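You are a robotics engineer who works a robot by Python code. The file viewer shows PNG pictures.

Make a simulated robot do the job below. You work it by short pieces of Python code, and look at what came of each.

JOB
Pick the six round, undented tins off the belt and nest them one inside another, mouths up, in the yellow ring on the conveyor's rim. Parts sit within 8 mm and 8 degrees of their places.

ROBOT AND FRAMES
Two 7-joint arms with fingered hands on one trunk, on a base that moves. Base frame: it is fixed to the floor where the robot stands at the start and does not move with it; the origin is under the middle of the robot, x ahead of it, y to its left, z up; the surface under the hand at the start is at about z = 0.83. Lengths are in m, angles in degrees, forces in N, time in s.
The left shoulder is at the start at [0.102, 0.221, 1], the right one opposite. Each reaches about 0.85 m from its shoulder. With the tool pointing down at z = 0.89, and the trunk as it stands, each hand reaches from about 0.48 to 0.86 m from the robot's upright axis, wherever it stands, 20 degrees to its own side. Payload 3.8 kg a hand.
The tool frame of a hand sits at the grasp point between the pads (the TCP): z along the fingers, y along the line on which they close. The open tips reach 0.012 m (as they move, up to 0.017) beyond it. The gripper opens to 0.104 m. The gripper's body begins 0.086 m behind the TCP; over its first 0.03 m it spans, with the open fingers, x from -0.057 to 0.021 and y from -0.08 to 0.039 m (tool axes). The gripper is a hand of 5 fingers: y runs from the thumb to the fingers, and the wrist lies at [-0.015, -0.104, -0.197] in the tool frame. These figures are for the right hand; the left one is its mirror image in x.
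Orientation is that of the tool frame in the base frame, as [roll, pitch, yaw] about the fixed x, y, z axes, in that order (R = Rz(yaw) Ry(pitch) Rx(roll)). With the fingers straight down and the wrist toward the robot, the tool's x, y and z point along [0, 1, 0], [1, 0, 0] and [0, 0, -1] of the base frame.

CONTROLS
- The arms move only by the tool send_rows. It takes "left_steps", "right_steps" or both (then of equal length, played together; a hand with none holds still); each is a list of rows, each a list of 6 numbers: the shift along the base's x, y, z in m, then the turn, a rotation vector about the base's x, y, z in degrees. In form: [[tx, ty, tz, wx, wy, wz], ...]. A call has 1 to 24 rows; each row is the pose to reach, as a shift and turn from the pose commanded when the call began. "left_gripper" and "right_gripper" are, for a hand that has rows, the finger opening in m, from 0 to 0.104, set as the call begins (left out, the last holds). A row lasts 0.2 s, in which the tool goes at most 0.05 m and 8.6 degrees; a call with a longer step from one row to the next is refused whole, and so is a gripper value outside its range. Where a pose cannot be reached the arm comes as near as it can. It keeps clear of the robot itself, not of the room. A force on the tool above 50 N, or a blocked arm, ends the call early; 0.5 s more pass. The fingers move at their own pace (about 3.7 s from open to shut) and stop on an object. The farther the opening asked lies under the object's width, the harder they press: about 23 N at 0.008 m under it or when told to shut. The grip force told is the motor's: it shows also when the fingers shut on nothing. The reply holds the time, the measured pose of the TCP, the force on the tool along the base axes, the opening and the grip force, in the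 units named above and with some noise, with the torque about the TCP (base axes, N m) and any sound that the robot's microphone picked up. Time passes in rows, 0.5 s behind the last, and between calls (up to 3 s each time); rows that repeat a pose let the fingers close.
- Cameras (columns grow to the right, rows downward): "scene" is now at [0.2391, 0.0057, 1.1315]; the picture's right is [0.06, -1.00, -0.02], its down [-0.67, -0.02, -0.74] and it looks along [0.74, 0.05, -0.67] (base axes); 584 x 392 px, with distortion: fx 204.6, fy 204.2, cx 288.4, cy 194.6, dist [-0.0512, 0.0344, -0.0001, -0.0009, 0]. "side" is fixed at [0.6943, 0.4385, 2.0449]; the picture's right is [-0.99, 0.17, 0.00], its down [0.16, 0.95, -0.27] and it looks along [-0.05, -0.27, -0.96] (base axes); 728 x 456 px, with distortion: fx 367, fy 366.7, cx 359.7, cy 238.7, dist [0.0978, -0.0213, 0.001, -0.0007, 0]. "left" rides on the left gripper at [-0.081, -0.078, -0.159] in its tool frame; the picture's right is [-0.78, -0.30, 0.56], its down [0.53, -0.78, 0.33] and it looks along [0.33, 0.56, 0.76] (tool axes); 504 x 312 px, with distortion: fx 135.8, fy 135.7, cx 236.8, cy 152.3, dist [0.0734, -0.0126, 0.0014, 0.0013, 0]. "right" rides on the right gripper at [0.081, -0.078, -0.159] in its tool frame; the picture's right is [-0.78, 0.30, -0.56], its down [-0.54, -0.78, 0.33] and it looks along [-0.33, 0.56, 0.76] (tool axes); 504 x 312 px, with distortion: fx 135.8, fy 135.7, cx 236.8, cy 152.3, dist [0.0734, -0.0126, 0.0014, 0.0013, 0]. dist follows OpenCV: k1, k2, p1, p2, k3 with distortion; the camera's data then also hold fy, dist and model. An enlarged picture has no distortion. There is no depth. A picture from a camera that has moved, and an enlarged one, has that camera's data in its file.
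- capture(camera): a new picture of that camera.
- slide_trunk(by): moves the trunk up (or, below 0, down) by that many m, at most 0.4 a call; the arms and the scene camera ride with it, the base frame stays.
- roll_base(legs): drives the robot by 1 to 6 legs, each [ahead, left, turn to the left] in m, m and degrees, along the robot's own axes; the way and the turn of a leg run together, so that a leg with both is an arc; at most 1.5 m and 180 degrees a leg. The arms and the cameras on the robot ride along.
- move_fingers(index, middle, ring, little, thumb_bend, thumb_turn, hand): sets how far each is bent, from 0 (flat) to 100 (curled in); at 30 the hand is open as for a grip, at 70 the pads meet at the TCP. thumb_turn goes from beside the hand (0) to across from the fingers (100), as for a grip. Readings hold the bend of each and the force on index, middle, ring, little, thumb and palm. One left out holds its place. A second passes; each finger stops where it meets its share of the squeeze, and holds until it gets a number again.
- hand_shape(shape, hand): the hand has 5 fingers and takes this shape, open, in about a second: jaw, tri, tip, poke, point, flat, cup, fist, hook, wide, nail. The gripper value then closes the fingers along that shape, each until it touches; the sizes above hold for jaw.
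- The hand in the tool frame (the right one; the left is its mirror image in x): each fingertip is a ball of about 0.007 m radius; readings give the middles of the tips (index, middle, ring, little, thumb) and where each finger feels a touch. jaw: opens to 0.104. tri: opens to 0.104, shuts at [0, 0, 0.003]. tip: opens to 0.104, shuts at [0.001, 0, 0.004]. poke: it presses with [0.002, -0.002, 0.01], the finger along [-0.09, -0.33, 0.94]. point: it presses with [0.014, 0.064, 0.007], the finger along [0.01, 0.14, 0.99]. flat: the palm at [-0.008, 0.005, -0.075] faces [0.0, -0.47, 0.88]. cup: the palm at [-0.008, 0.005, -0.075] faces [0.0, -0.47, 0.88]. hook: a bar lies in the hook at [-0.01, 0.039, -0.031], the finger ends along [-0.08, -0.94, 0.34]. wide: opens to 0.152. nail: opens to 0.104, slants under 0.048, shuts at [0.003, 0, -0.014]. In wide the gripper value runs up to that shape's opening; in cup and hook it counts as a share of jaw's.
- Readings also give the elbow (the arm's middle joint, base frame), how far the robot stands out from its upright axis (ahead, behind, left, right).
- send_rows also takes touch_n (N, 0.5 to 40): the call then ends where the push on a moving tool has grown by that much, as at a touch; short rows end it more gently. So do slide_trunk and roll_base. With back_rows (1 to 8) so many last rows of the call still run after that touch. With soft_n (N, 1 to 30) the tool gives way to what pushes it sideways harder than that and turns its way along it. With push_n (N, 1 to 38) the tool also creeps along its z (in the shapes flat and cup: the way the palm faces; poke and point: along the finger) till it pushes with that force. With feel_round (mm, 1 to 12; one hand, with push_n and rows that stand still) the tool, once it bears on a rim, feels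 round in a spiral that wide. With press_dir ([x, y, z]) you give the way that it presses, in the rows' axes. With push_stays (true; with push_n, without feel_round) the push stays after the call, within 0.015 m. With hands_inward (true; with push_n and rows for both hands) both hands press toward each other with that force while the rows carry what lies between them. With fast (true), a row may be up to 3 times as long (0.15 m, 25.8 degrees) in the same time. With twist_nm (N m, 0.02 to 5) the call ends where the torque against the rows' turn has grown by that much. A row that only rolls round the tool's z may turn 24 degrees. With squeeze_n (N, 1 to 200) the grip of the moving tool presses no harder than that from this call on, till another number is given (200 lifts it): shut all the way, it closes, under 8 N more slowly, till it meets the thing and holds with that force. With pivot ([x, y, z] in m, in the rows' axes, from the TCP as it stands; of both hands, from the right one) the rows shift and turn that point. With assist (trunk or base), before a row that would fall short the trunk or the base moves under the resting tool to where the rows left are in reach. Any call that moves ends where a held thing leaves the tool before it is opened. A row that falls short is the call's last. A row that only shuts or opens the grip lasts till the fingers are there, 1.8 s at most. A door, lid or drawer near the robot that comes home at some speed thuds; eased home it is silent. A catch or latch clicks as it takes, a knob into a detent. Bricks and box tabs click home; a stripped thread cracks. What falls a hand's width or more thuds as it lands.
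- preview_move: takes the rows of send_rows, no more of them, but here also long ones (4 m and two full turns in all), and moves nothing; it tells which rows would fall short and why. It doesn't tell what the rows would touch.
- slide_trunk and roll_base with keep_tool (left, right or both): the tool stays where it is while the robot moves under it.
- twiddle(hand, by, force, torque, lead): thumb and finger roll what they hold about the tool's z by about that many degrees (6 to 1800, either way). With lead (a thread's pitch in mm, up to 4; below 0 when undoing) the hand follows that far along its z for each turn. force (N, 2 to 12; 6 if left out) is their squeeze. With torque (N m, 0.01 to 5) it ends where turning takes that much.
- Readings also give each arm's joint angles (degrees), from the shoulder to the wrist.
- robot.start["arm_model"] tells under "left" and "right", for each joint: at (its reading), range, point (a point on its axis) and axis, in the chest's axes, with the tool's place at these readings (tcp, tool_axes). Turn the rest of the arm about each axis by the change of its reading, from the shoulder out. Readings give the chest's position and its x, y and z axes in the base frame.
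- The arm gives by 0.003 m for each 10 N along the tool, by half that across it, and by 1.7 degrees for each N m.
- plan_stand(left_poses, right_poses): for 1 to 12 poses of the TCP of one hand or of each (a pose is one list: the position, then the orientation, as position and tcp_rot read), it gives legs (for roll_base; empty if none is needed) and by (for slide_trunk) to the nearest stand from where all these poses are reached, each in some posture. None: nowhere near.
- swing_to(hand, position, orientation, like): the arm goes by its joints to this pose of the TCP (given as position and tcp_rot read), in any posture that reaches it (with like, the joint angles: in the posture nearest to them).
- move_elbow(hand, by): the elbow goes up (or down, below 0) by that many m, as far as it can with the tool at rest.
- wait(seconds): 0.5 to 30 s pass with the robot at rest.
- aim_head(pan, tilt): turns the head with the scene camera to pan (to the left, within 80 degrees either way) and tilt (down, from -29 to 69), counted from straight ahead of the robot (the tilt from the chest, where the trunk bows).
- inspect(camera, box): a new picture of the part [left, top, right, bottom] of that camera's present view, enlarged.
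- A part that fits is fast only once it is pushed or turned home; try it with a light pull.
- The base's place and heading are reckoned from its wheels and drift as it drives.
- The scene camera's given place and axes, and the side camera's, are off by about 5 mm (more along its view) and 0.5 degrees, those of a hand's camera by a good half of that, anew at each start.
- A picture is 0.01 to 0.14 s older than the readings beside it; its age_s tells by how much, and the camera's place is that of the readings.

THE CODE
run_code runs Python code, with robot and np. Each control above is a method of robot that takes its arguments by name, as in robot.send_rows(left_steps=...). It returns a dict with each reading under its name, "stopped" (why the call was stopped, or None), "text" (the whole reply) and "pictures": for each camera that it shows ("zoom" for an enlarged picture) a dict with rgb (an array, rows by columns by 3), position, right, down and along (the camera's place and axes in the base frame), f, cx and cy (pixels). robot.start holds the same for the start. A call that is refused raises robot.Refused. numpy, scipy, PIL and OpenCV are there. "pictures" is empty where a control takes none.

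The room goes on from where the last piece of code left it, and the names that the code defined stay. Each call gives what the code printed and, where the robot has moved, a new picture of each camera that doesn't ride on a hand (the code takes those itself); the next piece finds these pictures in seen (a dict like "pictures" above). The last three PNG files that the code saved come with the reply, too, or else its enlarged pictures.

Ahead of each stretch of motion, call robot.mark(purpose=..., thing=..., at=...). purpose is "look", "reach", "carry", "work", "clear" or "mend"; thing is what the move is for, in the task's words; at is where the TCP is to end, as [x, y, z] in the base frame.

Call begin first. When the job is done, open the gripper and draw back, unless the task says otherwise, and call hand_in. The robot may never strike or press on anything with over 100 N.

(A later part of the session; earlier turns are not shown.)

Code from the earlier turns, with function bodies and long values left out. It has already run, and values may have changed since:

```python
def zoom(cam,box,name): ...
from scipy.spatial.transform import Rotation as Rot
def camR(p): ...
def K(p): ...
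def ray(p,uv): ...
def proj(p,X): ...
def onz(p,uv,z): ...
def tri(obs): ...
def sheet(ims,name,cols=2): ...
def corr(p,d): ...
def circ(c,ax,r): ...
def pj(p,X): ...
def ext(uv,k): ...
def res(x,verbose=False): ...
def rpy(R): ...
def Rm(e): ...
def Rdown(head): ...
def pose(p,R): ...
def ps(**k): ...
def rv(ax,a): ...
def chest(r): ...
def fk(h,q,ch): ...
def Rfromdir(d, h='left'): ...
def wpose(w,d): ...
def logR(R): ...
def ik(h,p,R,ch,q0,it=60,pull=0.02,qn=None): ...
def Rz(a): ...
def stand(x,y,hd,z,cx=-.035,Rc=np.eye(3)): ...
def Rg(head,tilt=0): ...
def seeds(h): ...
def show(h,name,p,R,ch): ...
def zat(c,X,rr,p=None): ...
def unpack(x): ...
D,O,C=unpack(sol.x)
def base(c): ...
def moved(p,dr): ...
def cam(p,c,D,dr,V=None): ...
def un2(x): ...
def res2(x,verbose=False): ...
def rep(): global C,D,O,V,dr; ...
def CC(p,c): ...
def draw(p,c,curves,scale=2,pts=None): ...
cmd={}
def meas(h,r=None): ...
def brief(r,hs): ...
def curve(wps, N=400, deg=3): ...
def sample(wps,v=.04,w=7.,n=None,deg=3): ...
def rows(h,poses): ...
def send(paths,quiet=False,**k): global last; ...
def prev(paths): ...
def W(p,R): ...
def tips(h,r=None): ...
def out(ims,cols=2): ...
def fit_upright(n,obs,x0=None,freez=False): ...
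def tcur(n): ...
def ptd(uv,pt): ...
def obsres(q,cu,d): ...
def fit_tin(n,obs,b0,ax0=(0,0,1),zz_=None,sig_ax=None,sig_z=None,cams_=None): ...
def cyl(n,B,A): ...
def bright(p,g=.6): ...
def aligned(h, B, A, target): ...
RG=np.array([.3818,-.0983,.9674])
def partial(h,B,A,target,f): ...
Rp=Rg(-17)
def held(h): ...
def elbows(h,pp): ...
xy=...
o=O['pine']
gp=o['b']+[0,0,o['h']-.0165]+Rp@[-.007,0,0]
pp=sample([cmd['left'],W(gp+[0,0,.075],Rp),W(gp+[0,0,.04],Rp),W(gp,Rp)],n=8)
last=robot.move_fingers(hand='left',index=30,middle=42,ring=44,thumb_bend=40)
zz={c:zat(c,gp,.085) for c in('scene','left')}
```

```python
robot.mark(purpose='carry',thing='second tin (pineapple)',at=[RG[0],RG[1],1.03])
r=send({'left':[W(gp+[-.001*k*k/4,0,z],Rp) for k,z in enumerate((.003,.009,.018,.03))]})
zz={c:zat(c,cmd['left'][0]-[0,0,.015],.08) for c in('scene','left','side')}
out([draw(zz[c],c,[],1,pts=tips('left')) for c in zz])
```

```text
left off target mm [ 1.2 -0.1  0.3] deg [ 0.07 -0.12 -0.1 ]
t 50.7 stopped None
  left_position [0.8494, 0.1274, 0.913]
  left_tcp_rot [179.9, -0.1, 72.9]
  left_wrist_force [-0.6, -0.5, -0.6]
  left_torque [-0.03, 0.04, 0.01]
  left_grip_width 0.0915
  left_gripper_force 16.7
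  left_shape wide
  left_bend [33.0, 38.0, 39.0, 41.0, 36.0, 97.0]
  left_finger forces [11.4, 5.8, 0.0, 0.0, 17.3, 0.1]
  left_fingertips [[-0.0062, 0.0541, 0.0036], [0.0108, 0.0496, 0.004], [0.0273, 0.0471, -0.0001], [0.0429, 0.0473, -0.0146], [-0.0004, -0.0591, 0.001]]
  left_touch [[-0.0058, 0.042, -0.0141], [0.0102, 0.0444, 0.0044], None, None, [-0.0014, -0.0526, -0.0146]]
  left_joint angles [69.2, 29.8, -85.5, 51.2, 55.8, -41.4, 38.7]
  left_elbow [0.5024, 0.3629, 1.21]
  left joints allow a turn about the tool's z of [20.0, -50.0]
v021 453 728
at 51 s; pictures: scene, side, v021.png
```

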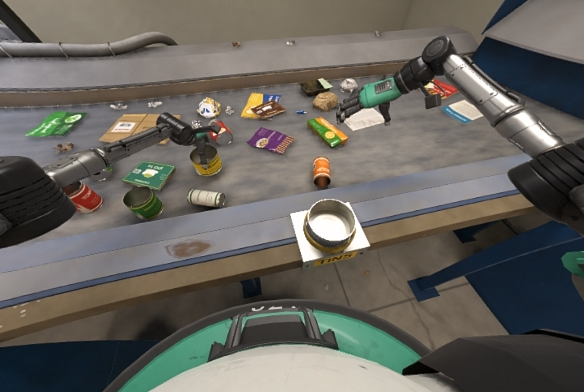

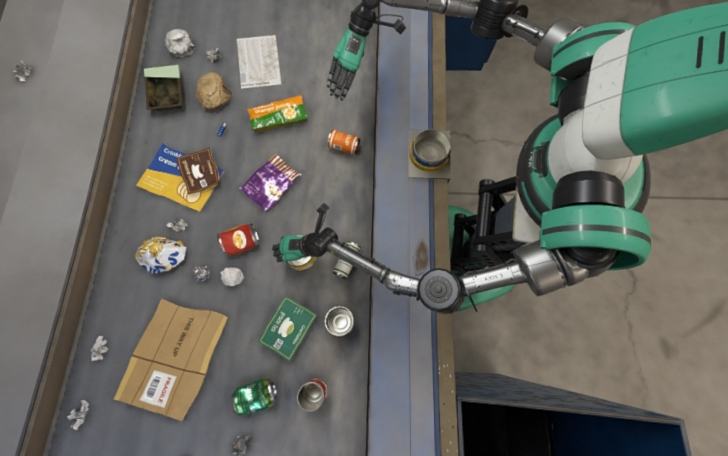

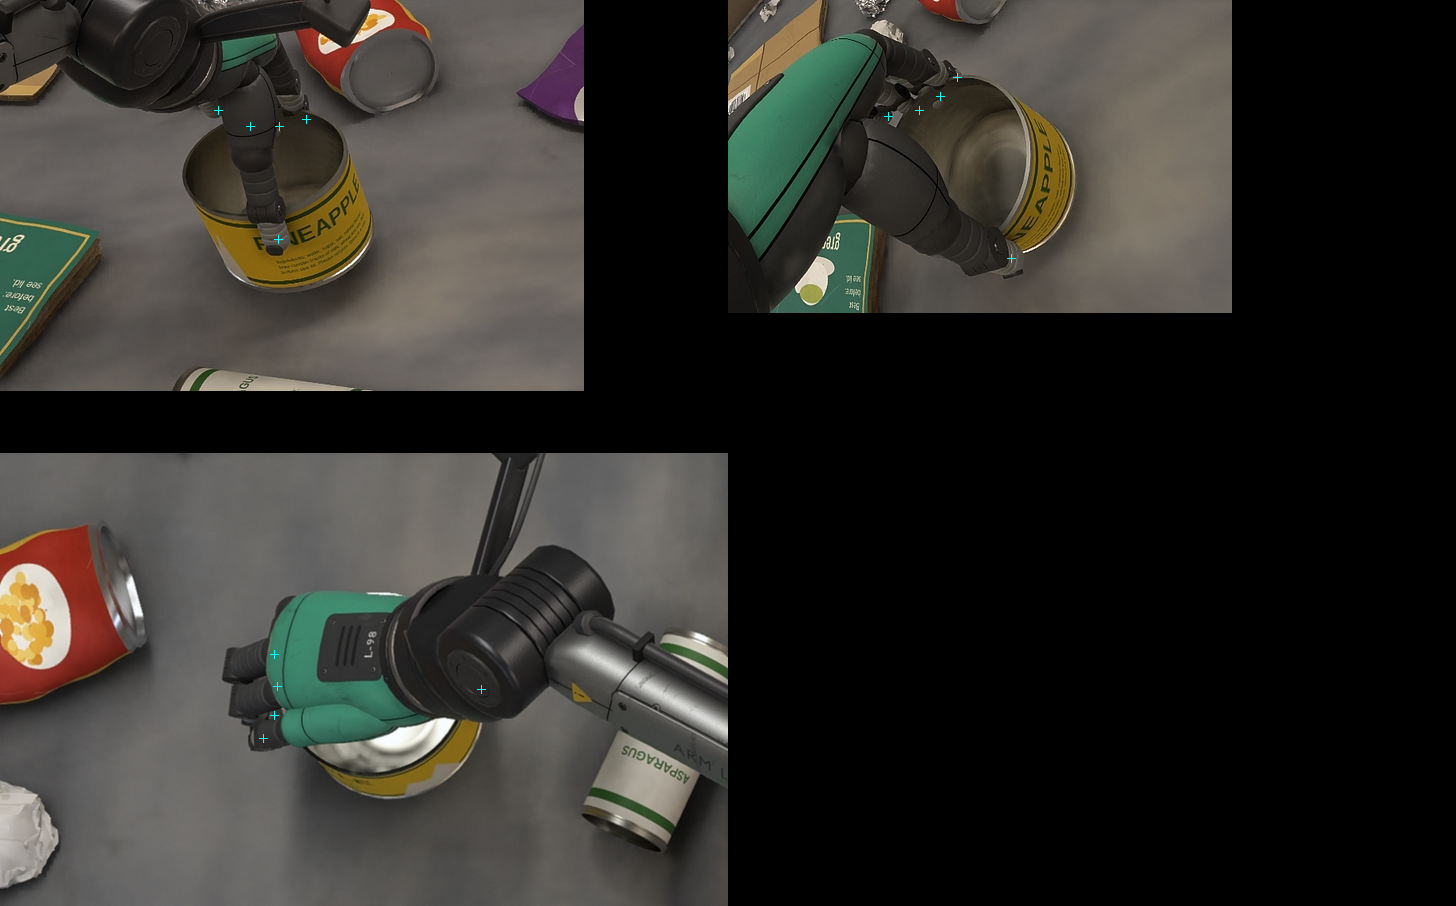

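```python
Rl=Rg(-72);hov=np.r_[RG[:2],1.0184+.014+.053]-Rl@[.006,-.004,0]
p=cmd['left'][0]
wp=[cmd['left'],W(p+[-.008,0,.06],Rp),W([.77,.10,1.11],Rg(-25)),W([.52,-.02,1.135],Rg(-58)),W(hov+[0,0,.045],Rl),W(hov,Rl)]
pp=sample(wp,v=.035);print(len(pp));prev({'left':pp})
r=send({'left':pp})
zz={c:zat(c,RG+[0,0,.075],.08) for c in('scene','left','side')}
out([draw(bright(zz[c]),c,[],1) for c in zz])
```

```text
21
every row is in reach
left fingertips at the last pose, as now bent (base frame): [[0.389, -0.157, 1.082], [0.404, -0.147, 1.082], [0.419, -0.14, 1.086], [0.434, -0.136, 1.101], [0.359, -0.048, 1.085]]
left off target mm [2.  0.8 1.6] deg [ 0.03 -0.1  -0.2 ]
t 55.4 stopped None
  left_position [0.3793, -0.1032, 1.087]
  left_tcp_rot [180.0, -0.1, 17.8]
  left_wrist_force [0.5, -0.5, -0.4]
  left_torque [-0.01, -0.02, -0.01]
  left_grip_width 0.0912
  left_gripper_force 16.3
  left_shape wide
  left_bend [33.0, 38.0, 39.0, 41.0, 35.0, 97.0]
  left_finger forces [10.3, 5.4, 0.0, 0.1, 15.7, 0.1]
  left_fingertips [[-0.0062, 0.0541, 0.0036], [0.0108, 0.0496, 0.004], [0.0273, 0.0471, -0.0001], [0.0429, 0.0473, -0.0146], [-0.0019, -0.0605, 0.001]]
  left_touch [[-0.006, 0.0435, -0.0146], [0.0108, 0.0436, 0.0044], None, None, [-0.0005, -0.0525, -0.0147]]
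  left_joint angles [82.5, 16.8, -88.1, 119.9, 52.9, -70.9, 55.2]
  left_elbow [0.5156, 0.291, 1.2676]
  left joints allow a turn about the tool's z of [190.0, -130.0]
v022 453 728
at 55 s; pictures: scene, side, v022.png
```

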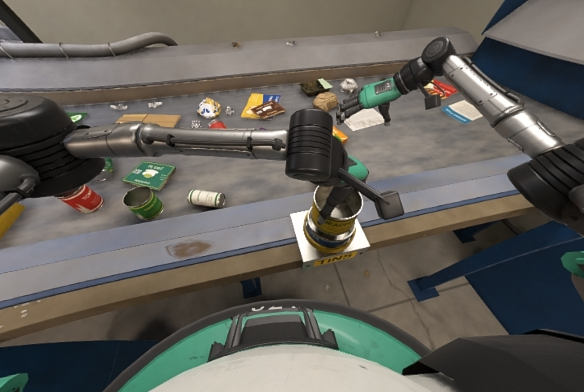

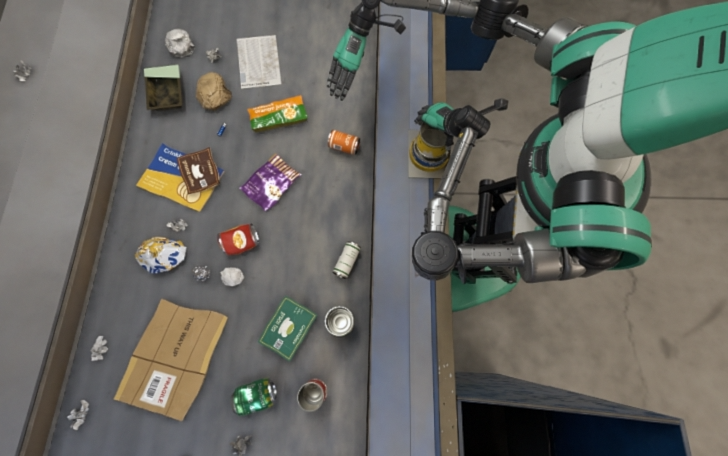

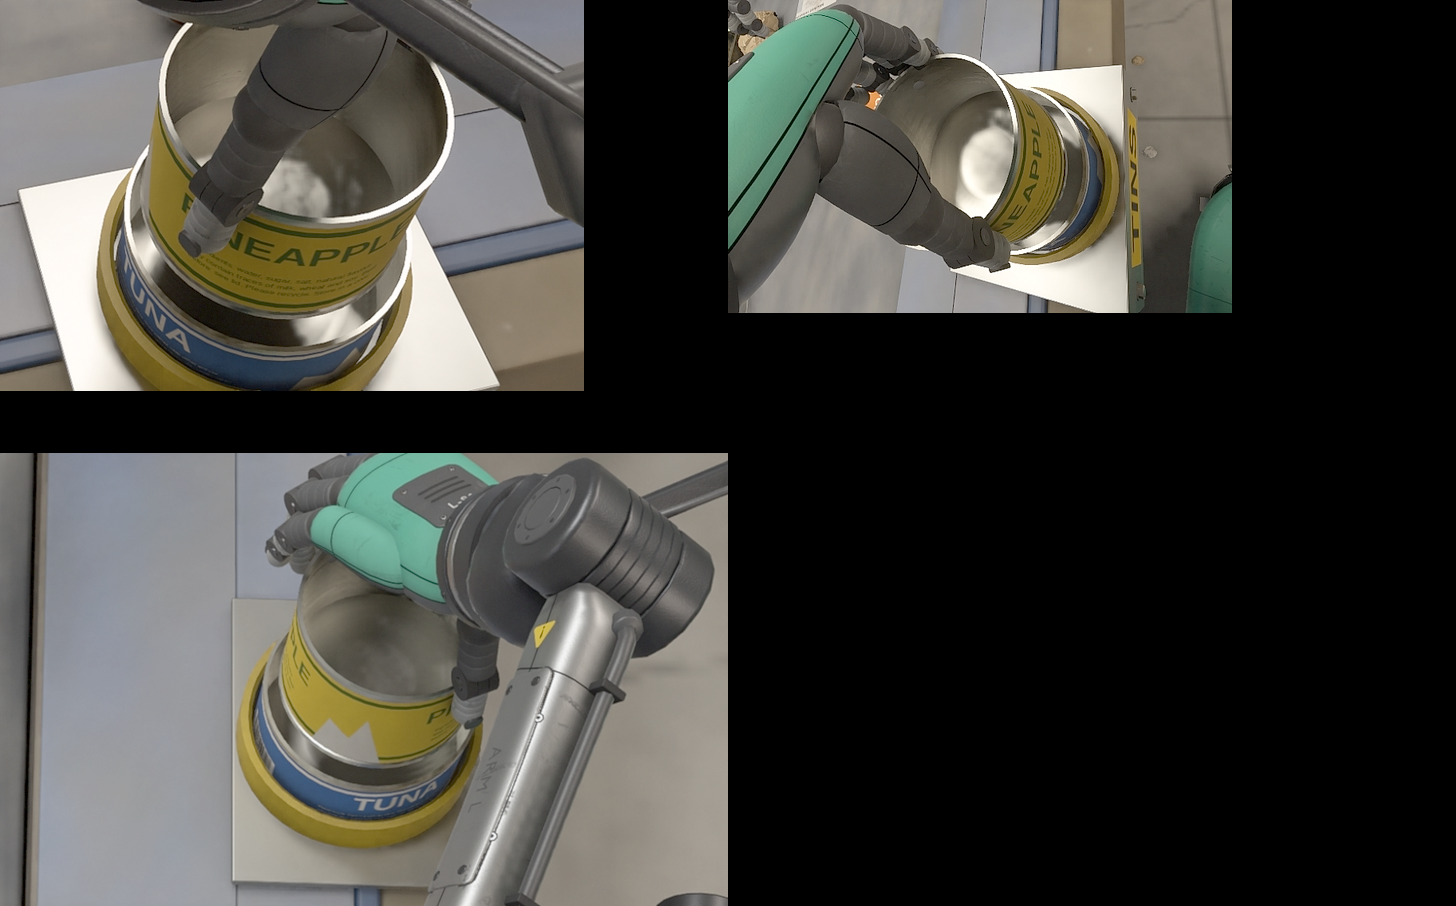

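```python
UP=np.array([0,0,1.])
B,A=fit_tin('pine',{('scene',1):dict(l=157,r=455,b=224),('scene',0):dict(l=148,b=318),('side',1):dict(l=296,b=248),('side',0):dict(l=279,b=315),('left',1):dict(t=53,r=293),('left',0):dict(r=339)},RG+[0,0,.065])
Bn,An=fit_tin('tuna',{('scene',1):dict(l=123,r=412,b=351),('side',1):dict(l=263,b=339),('left',1):dict(r=361,b=255)},RG,sig_ax=.05,sig_z=.0005)
out([draw(bright(zz[c]),c,cyl('pine',B,A)+cyl('tuna',Bn,An)[:1],1.35) for c in zz])
```

```text
pine bottom [ 0.3827 -0.0989  1.0326] top [ 0.3842 -0.0969  1.0995] axis [0.0235 0.0307 0.9993] res [ 2.5 -0.2 -0.6 -0.5 -0.4  0.4  2.9 -0.3 -1.4  0.9  0.2  3.2] sd [0.4 0.5 0.8] [0.4 0.6]
tuna bottom [ 0.3831 -0.0979  0.9676] top [ 0.3831 -0.0979  1.0186] axis [0. 0. 1.] res [ 1.4 -0.3  0.7 -1.3  0.1 -0.2  0.5 -0.  -0.   0.5] sd [0.4 0.4 0.5] [0.1 0. ]
v023 612 983
at 55 s; pictures: v023.png
```

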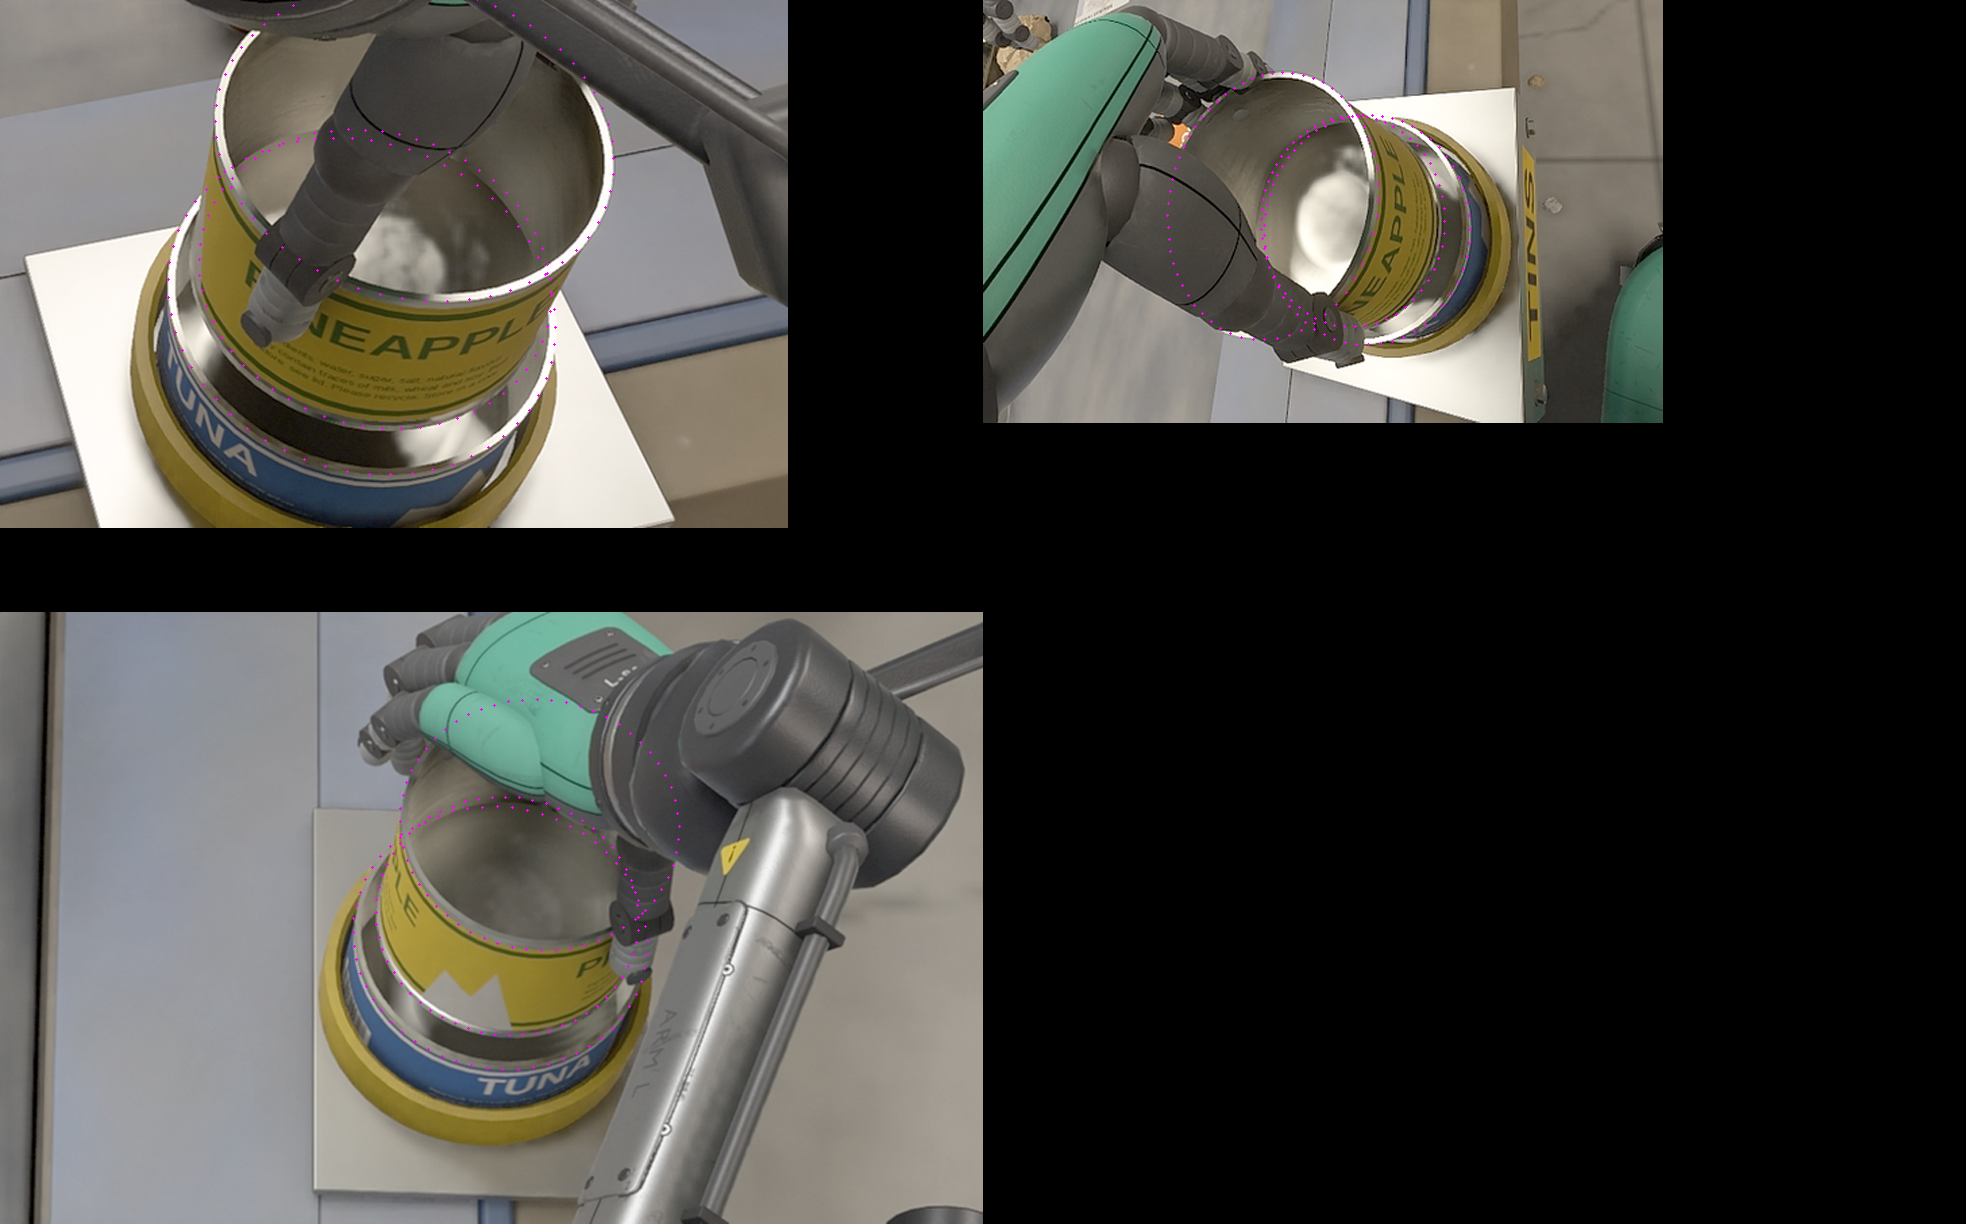

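```python
def now():
    global last
    r=robot.capture(camera='side')
    if 'left_position' in r: last=r
    return last
def aligned(h,B,A,target,f=1.):
    w=np.cross(A,[0,0,1]);Rc_=Rot.from_rotvec(f*w/ max(np.linalg.norm(w),1e-9)*np.arctan2(np.linalg.norm(w),A[2])).as_matrix()
    p=.3*cmd[h][0]+.7*meas(h)[0];R=cmd[h][1];return W(np.array(target)+Rc_@(p-B),Rc_@R)
def lowest(h,pose_): return (pose_[0]+np.array(last[h+'_fingertips'])@pose_[1].T)[:,2].min()-.0075
now();print(meas('left')[0],cmd['left'][0])
def lower_path(h,B,A,xy,rimz,gap=.0015,step=.005):
    end=aligned(h,B,A,np.r_[xy,B[2]]);dz=lowest(h,end)-rimz-gap
    n=int(np.ceil(dz/step));print('down',dz,'bottom ends',B[2]-dz)
    n=min(n,24)
    return [aligned(h,B,A,np.r_[xy,B[2]-dz*(k+1)/n],min(1,(k+1)/2)) for k in range(n)]
NX=np.array([.3828,-.098])
pp=lower_path('left',B,A,NX,1.0186)
r=send({'left':pp},touch_n=4)
zz={c:zat(c,RG+[0,0,.05],.08) for c in('scene','left','side')}
out([draw(bright(zz[c]),c,[],1) for c in zz])
```

```text
[ 0.3793 -0.1032  1.087 ] [ 0.3773 -0.104   1.0854]
down 0.05366741443262285 bottom ends 0.9789736310764183
left off target mm [ 1.3 -0.1 -0.5] deg [ 0.06 -0.06 -0.08]
t 58.0 stopped None
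  left_position [0.3789, -0.1042, 1.0321]
  left_tcp_rot [-178.7, -1.9, 17.9]
  left_wrist_force [0.6, 0.4, -0.7]
  left_torque [-0.01, -0.02, 0.0]
  left_grip_width 0.1003
  left_gripper_force 15.6
  left_shape wide
  left_bend [33.0, 38.0, 39.0, 41.0, 36.0, 97.0]
  left_finger forces [12.6, 4.1, 0.1, 0.1, 17.0, 0.1]
  left_fingertips [[-0.0062, 0.0541, 0.0036], [0.0113, 0.0487, 0.004], [0.0273, 0.0471, -0.0001], [0.0429, 0.0473, -0.0146], [-0.0011, -0.0612, 0.0013]]
  left_touch [[-0.006, 0.042, -0.0137], [0.0107, 0.0435, 0.0048], None, None, [-0.0022, -0.0535, -0.0142]]
  left_joint angles [78.3, 15.2, -93.7, 117.1, 45.7, -69.1, 55.9]
  left_elbow [0.51, 0.2857, 1.2429]
  left joints allow a turn about the tool's z of [170.0, -120.0]
v024 453 728
at 58 s; pictures: scene, side, v024.png
```

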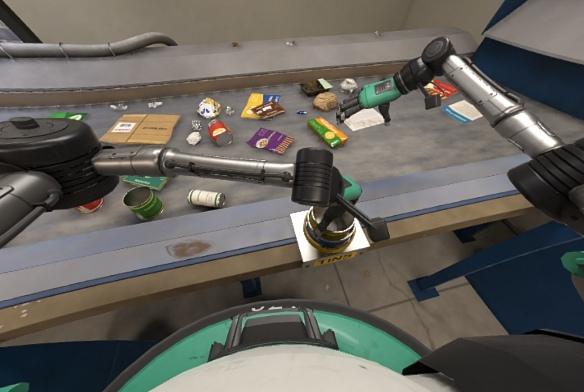

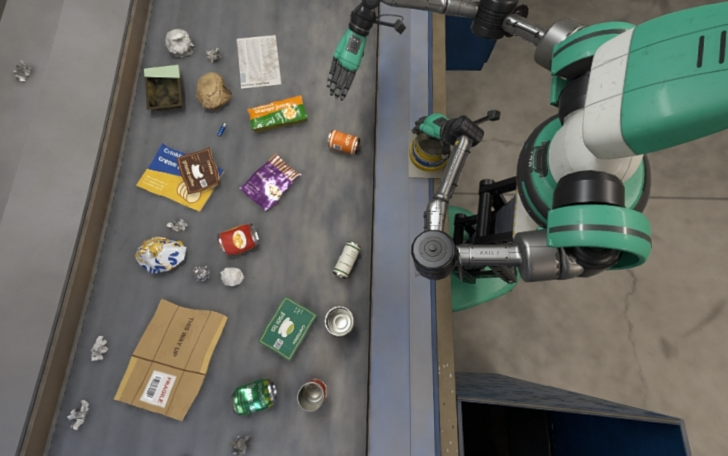

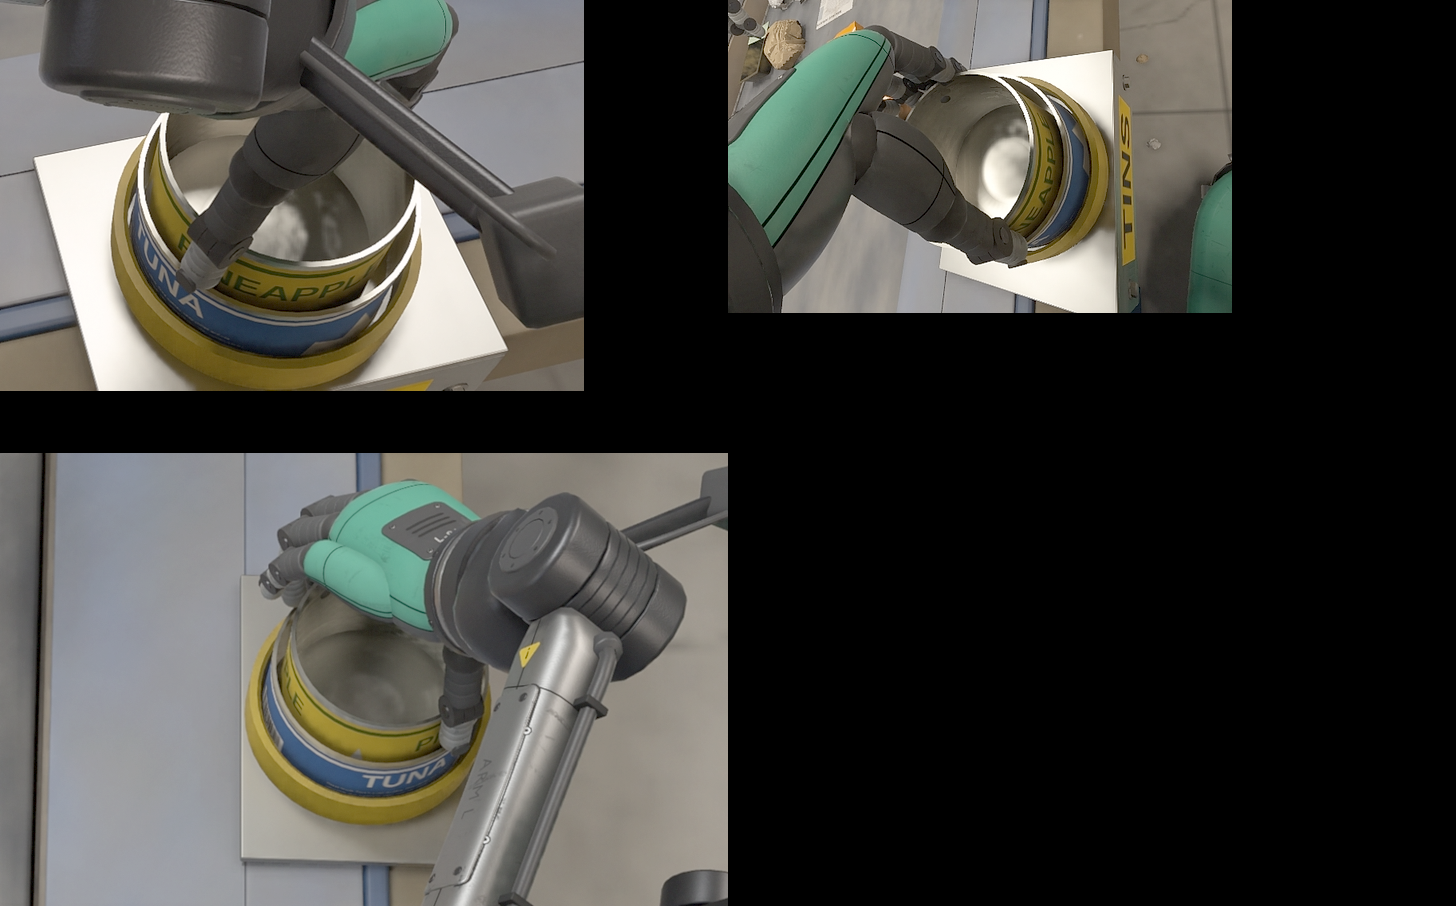

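```python
o=O['corn'];Rc3=Rg(-20);gc=o['b']+[0,0,o['h']-.015]+Rc3@[-.007,0,0]
robot.mark(purpose='clear',thing='second tin (pineapple)',at=(cmd['left'][0]+[0,0,.05]).tolist())
r=send({'left':[cmd['left']]},left_gripper=.114,quiet=True);print(r['left_finger forces'],r['left_fingertips'])
if max(r['left_finger forces'])<.6:
    robot.mark(purpose='reach',thing='third tin (sweetcorn)',at=gc.tolist())
    p,R=cmd['left']
    wp=[cmd['left'],W(p+[0,0,.07],R),W([.48,.03,1.11],Rg(-58)),W(gc+[-.05,-.05,.16],Rc3),W(gc+[0,0,.09],Rc3),W(gc+[0,0,.04],Rc3)]
    pp=sample(wp,v=.045);print(len(pp));prev({'left':pp+[W(gc,Rc3)]})
    r=send({'left':pp})
    zz={c:zat(c,gc,.08) for c in('scene','left')}
    zr={c:zat(c,RG+[0,0,.04],.08) for c in('scene','side')}
    out([draw(zz[c],c,tcur('corn'),1,pts=tips('left')) for c in zz]+[draw(bright(zr[c]),c,cyl('pine',np.r_[NX,.9695],UP)[:1],1) for c in zr])
```

```text
left off target mm [ 1.1  0.  -0.2] deg [-0.   -0.19  0.02]
[0.0, 0.0, 0.1, 0.0, 0.0, 0.0] [[-0.0068, 0.0625, -0.0004], [0.0118, 0.0636, 0.0021], [0.0279, 0.0648, -0.0026], [0.0417, 0.0575, -0.0182], [-0.0026, -0.0637, -0.0006]]
18
every row is in reach
left fingertips at the last pose, as now bent (base frame): [[0.81, 0.335, 0.9], [0.817, 0.35, 0.898], [0.823, 0.366, 0.903], [0.821, 0.382, 0.919], [0.691, 0.381, 0.901]]
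left off target mm [1.9 1.5 0. ] deg [ 0.15 -0.16 -0.1 ]
t 63.8 stopped None
  left_position [0.7537, 0.3631, 0.9397]
  left_tcp_rot [179.9, -0.2, 69.9]
  left_wrist_force [0.8, -0.7, -0.3]
  left_torque [0.0, 0.01, -0.02]
  left_grip_width 0.1128
  left_gripper_force 0.0
  left_shape wide
  left_bend [29.0, 27.0, 27.0, 25.0, 38.0, 97.0]
  left_finger forces [0.0, 0.0, 0.0, 0.0, 0.1, 0.0]
  left_fingertips [[-0.0068, 0.0625, -0.0004], [0.0102, 0.0642, 0.0006], [0.0279, 0.0648, -0.0026], [0.0431, 0.0621, -0.0222], [-0.0002, -0.0639, -0.0006]]
  left_joint angles [71.4, 77.6, -95.0, 93.0, 64.2, -31.8, 30.7]
  left_elbow [0.4066, 0.5657, 1.2713]
  left joints allow a turn about the tool's z of [0.0, -160.0]
v025 453 728
at 64 s; pictures: scene, side, v025.png
```

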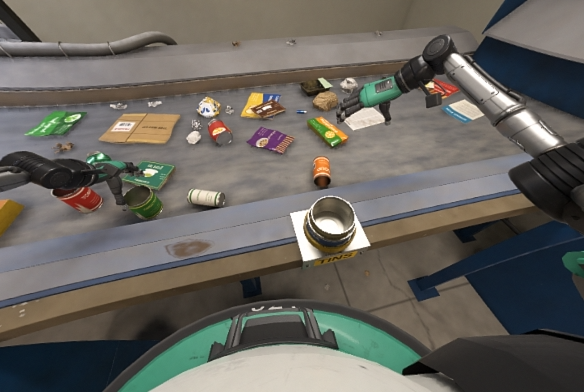

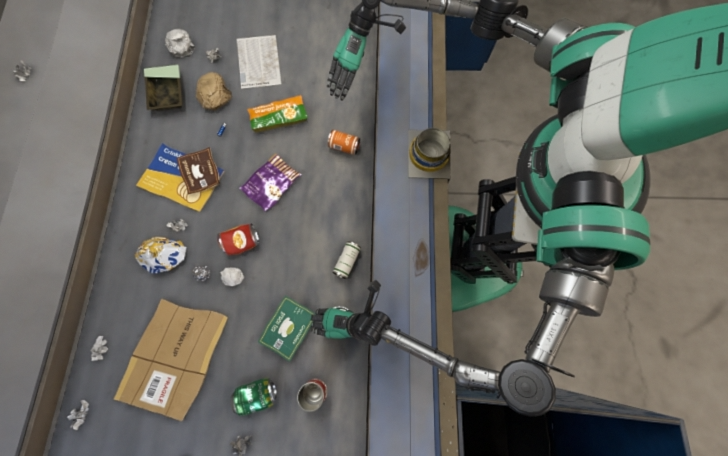

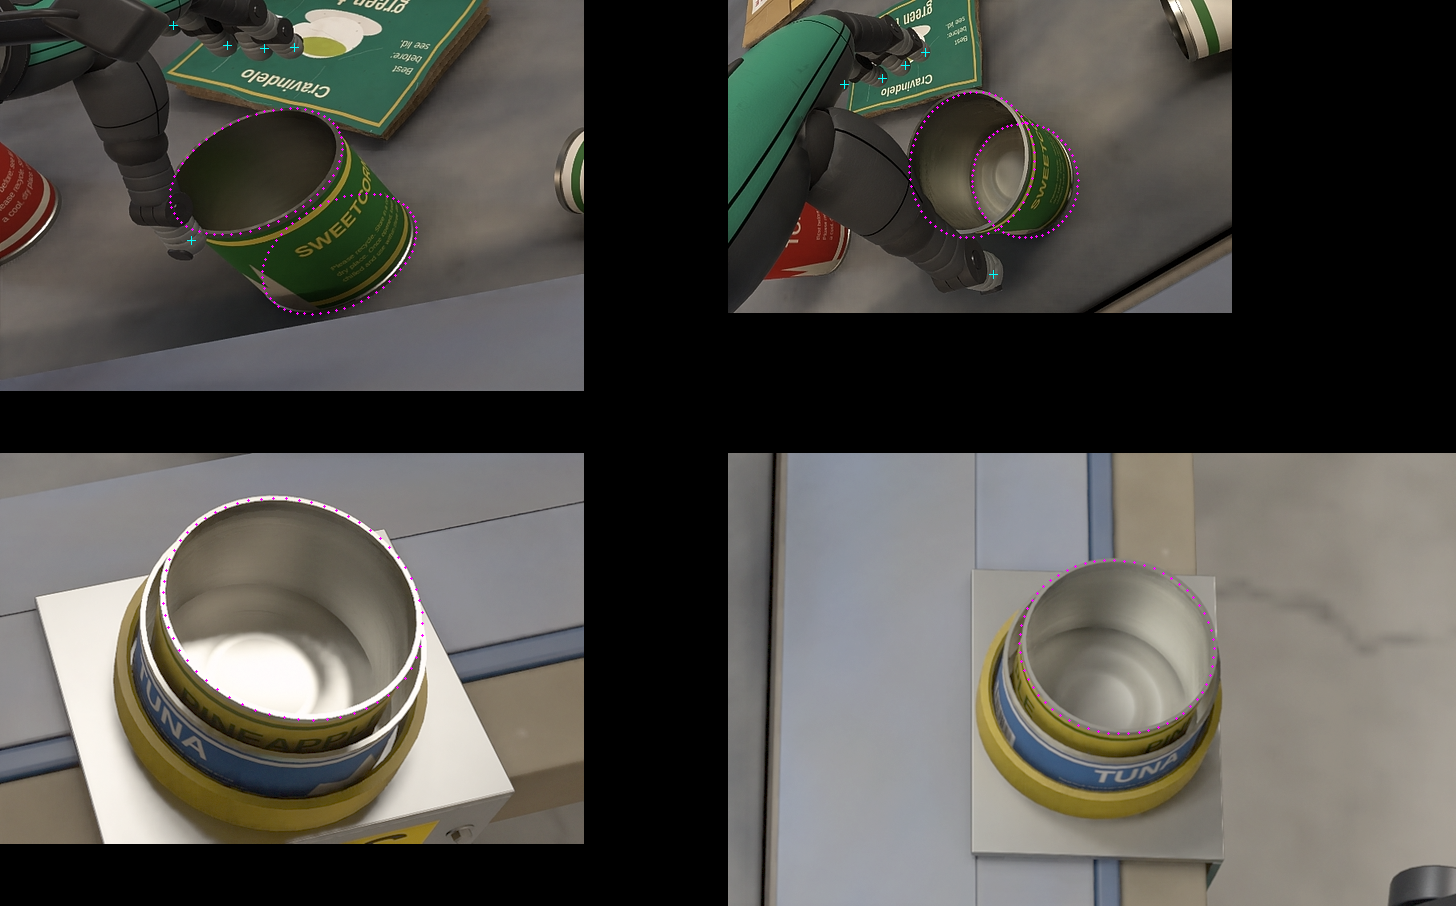

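```python
gc=gc+Rc3@[.001,0,0]
r=send({'left':sample([cmd['left'],W(gc,Rc3)],v=.02)},left_gripper=.1)
zz={c:zat(c,gc,.08) for c in('scene','left')}
out([draw(zz[c],c,tcur('corn'),1,pts=tips('left')) for c in zz])
```

```text
left off target mm [ 0.8 -0.1  0.8] deg [ 0.15 -0.16 -0.1 ]
t 65.0 stopped None
  left_position [0.7529, 0.3625, 0.9005]
  left_tcp_rot [179.9, -0.2, 69.9]
  left_wrist_force [0.8, 0.1, 0.0]
  left_torque [0.02, 0.02, -0.01]
  left_grip_width 0.0972
  left_gripper_force 0.2
  left_shape wide
  left_bend [33.0, 31.0, 32.0, 32.0, 34.0, 97.0]
  left_finger forces [0.1, 0.1, 0.0, 0.1, 0.0, 0.0]
  left_fingertips [[-0.0048, 0.0542, 0.0043], [0.0114, 0.0569, 0.0039], [0.0279, 0.0568, 0.0], [0.0431, 0.0559, -0.0185], [-0.0003, -0.058, 0.0024]]
  left_joint angles [67.1, 74.3, -96.0, 88.8, 60.5, -26.9, 34.0]
  left_elbow [0.4133, 0.5611, 1.2596]
  left joints allow a turn about the tool's z of [0.0, -150.0]
v026 391 584
at 65 s; pictures: scene, side, v026.png
```

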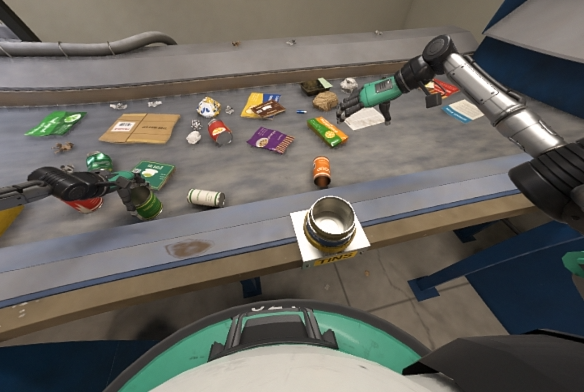

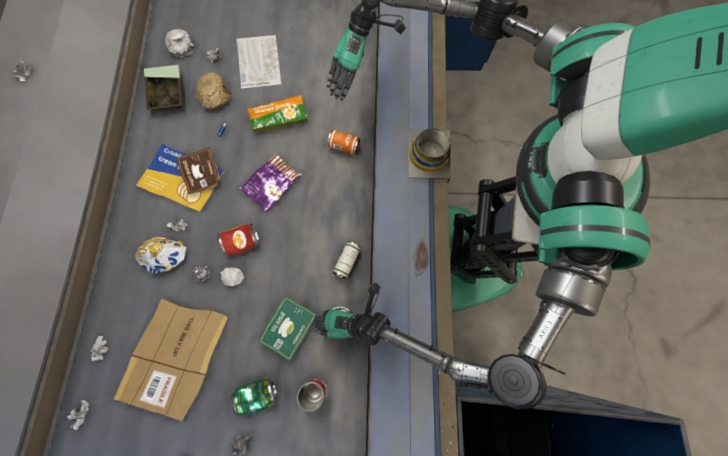

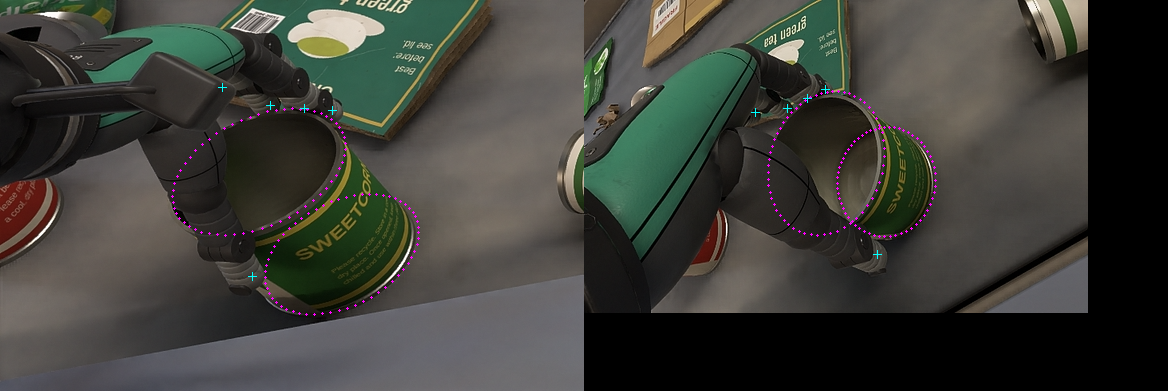

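```python
def held(h):
    f=last[h+'_finger forces'];return f[4]>8 and sum(v>2 for v in f[:4])>=2
r=send({'left':[cmd['left']]},left_gripper=.066,squeeze_n=16)
def slowstart(h,pp):
    p0,R0=cmd[h];p1,R1=pp[0]
    return [W(p0+(p1-p0)*.3,Rot.from_rotvec(.3*logR(R1@R0.T)).as_matrix()@R0)]+pp
if held('left'):
    hov=np.r_[NX,1.037+.014+.069]-Rl@[.006,0,0]
    robot.mark(purpose='carry',thing='third tin (sweetcorn)',at=[hov[0],hov[1],1.05])
    wp=[cmd['left'],W(gc+[0,0,.09],Rc3),W([.70,.31,1.14],Rg(-27)),W([.48,.02,1.17],Rg(-58)),W(hov+[0,0,.045],Rl),W(hov,Rl)]
    pp=slowstart('left',sample(wp,v=.037));print(len(pp));prev({'left':pp})
    r=send({'left':pp})
    zz={c:zat(c,RG+[0,0,.11],.085) for c in('scene','left','side')}
    out([draw(bright(zz[c]),c,[],1) for c in zz])
```

```text
left off target mm [0.8 0.  0.9] deg [ 0.15 -0.16 -0.1 ]
t 66.4 stopped None
  left_position [0.7529, 0.3626, 0.9006]
  left_tcp_rot [179.9, -0.2, 69.9]
  left_wrist_force [-0.4, -0.8, 0.5]
  left_mean force [0.12, 0.3, 0.15]
  left_torque [0.01, -0.02, 0.0]
  left_grip_width 0.0809
  left_gripper_force 15.5
  left_shape wide
  left_bend [38.0, 38.0, 42.0, 43.0, 41.0, 99.0]
  left_finger forces [7.8, 5.1, 0.6, 0.1, 13.8, 0.1]
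  left_fingertips [[-0.0065, 0.0477, 0.0048], [0.0124, 0.0493, 0.004], [0.0289, 0.044, -0.0004], [0.0428, 0.0455, -0.0137], [-0.0001, -0.0441, 0.0046]]
  left_touch [[-0.0042, 0.0426, 0.005], [0.012, 0.0438, 0.004], [0.0257, 0.0391, 0.0004], None, [0.0004, -0.0389, 0.0033]]
  left_joint angles [67.1, 74.3, -95.9, 88.8, 60.5, -26.9, 34.0]
  left_elbow [0.4133, 0.5611, 1.2596]
  left joints allow a turn about the tool's z of [0.0, -150.0]
24
every row is in reach
left fingertips at the last pose, as now bent (base frame): [[0.387, -0.147, 1.115], [0.404, -0.142, 1.116], [0.418, -0.133, 1.12], [0.433, -0.129, 1.134], [0.364, -0.058, 1.116]]
left off target mm [ 2.1  1.1 -0.6] deg [-0.19  0.25  0.1 ]
t 71.7 stopped None
  left_position [0.3792, -0.0988, 1.1194]
  left_tcp_rot [179.9, 0.3, 18.1]
  left_wrist_force [0.7, -0.2, -0.3]
  left_torque [0.01, 0.01, -0.03]
  left_grip_width 0.0803
  left_gripper_force 16.1
  left_shape wide
  left_bend [39.0, 38.0, 42.0, 43.0, 41.0, 99.0]
  left_finger forces [7.2, 5.1, 1.2, 0.0, 13.8, 0.0]
  left_fingertips [[-0.0063, 0.047, 0.0049], [0.0105, 0.0485, 0.0044], [0.0289, 0.044, -0.0004], [0.0428, 0.0455, -0.0137], [0.0, -0.0442, 0.0034]]
  left_touch [[-0.0042, 0.0427, 0.0051], [0.0112, 0.043, 0.0038], [0.0259, 0.038, 0.0005], None, [-0.0015, -0.0389, 0.0028]]
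  left_joint angles [88.3, 17.6, -86.6, 121.0, 59.2, -70.9, 56.0]
  left_elbow [0.5166, 0.2944, 1.2983]
  left joints allow a turn about the tool's z of [200.0, -130.0]
v027 453 728
at 72 s; pictures: scene, side, v027.png
```

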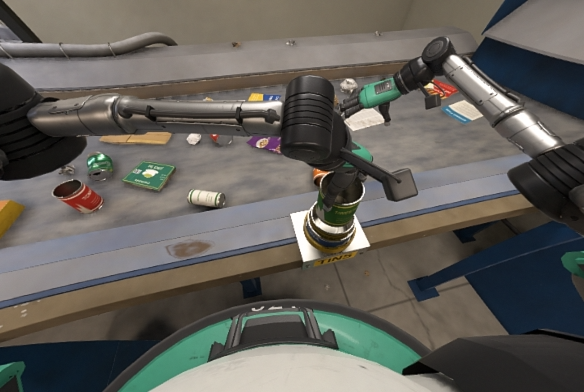

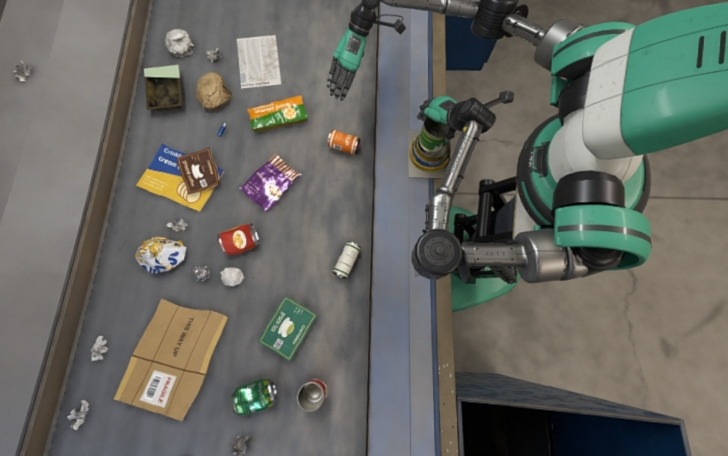

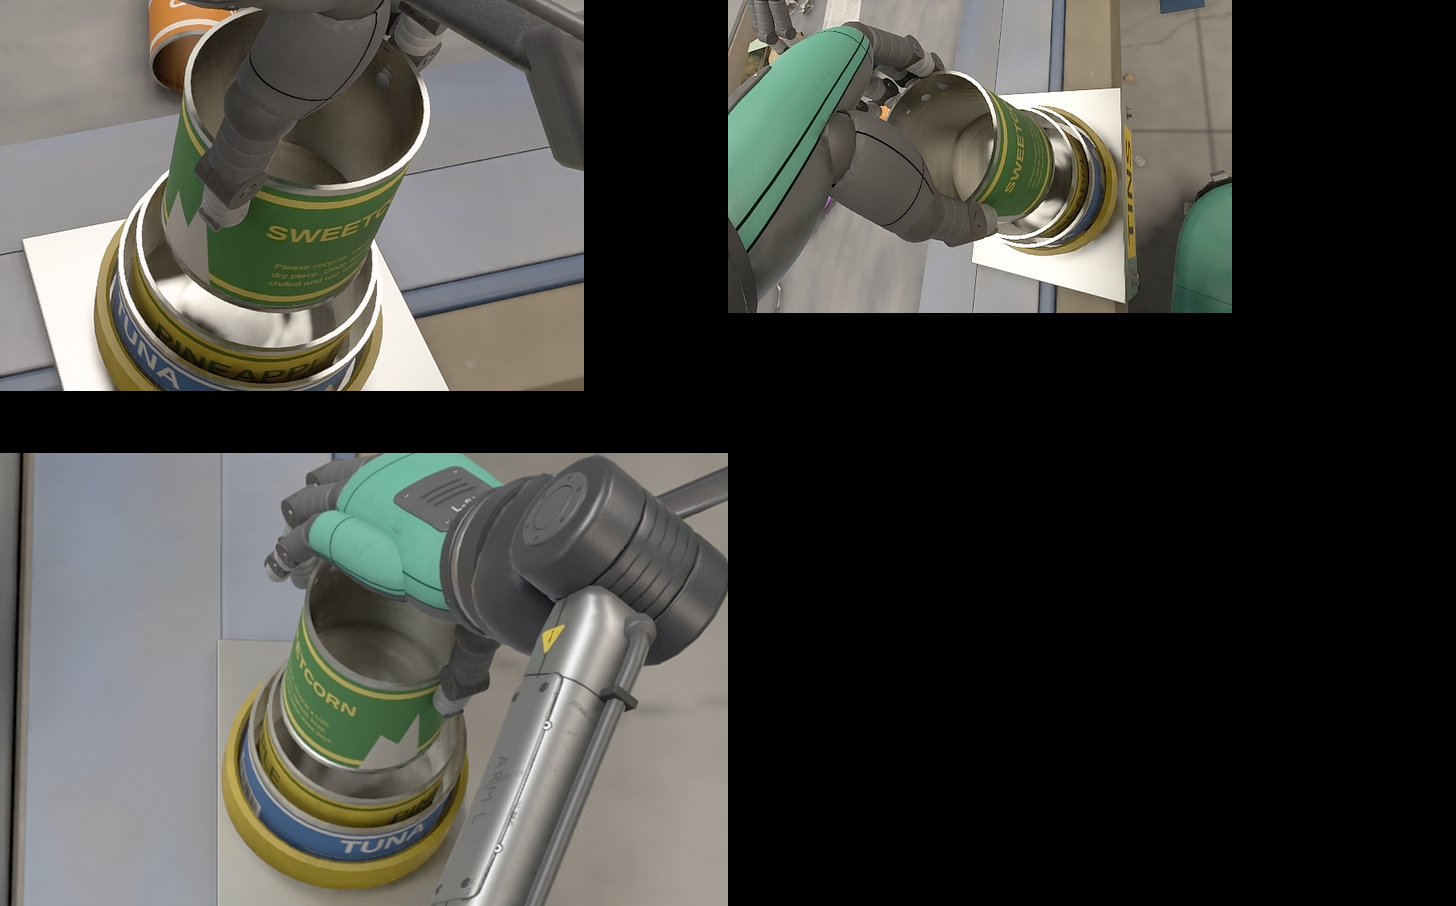

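```python
B,A=fit_tin('corn',{('scene',1):dict(l=183,r=430,b=190),('scene',0):dict(l=161,b=313),('side',1):dict(l=302,b=236),('side',0):dict(l=281,b=320),('left',1):dict(t=70,r=276),('left',0):dict(r=326,b=223)},RG+[0,0,.085])
Bn,An=fit_tin('pine',{('scene',1):dict(l=135,r=373,b=351),('side',1):dict(l=266,b=347),('left',1):dict(r=349,b=240)},RG+[0,0,.002],sig_ax=.05,sig_z=.001)
out([draw(bright(zz[c]),c,cyl('corn',B,A)+cyl('pine',Bn,An)[:1],1.2) for c in zz])
```

```text
corn bottom [ 0.3845 -0.1     1.051 ] top [ 0.3864 -0.099   1.1333] axis [0.0236 0.0121 0.9996] res [ 2.5 -0.4  0.   2.2 -0.8  1.3  0.2 -0.8  1.4  1.5 -2.8  3.6  0.7] sd [0.6 0.7 1.1] [0.5 0.5]
pine bottom [ 0.3838 -0.0965  0.9705] top [ 0.3838 -0.0965  1.0374] axis [-0. -0.  1.] res [ 0.4  1.5  0.2 -1.6  6.4 -0.1  0.6 -0.   0.1  1.1] sd [0.5 0.5 1.2] [0.1 0.1]
v028 544 874
at 72 s; pictures: v028.png
```

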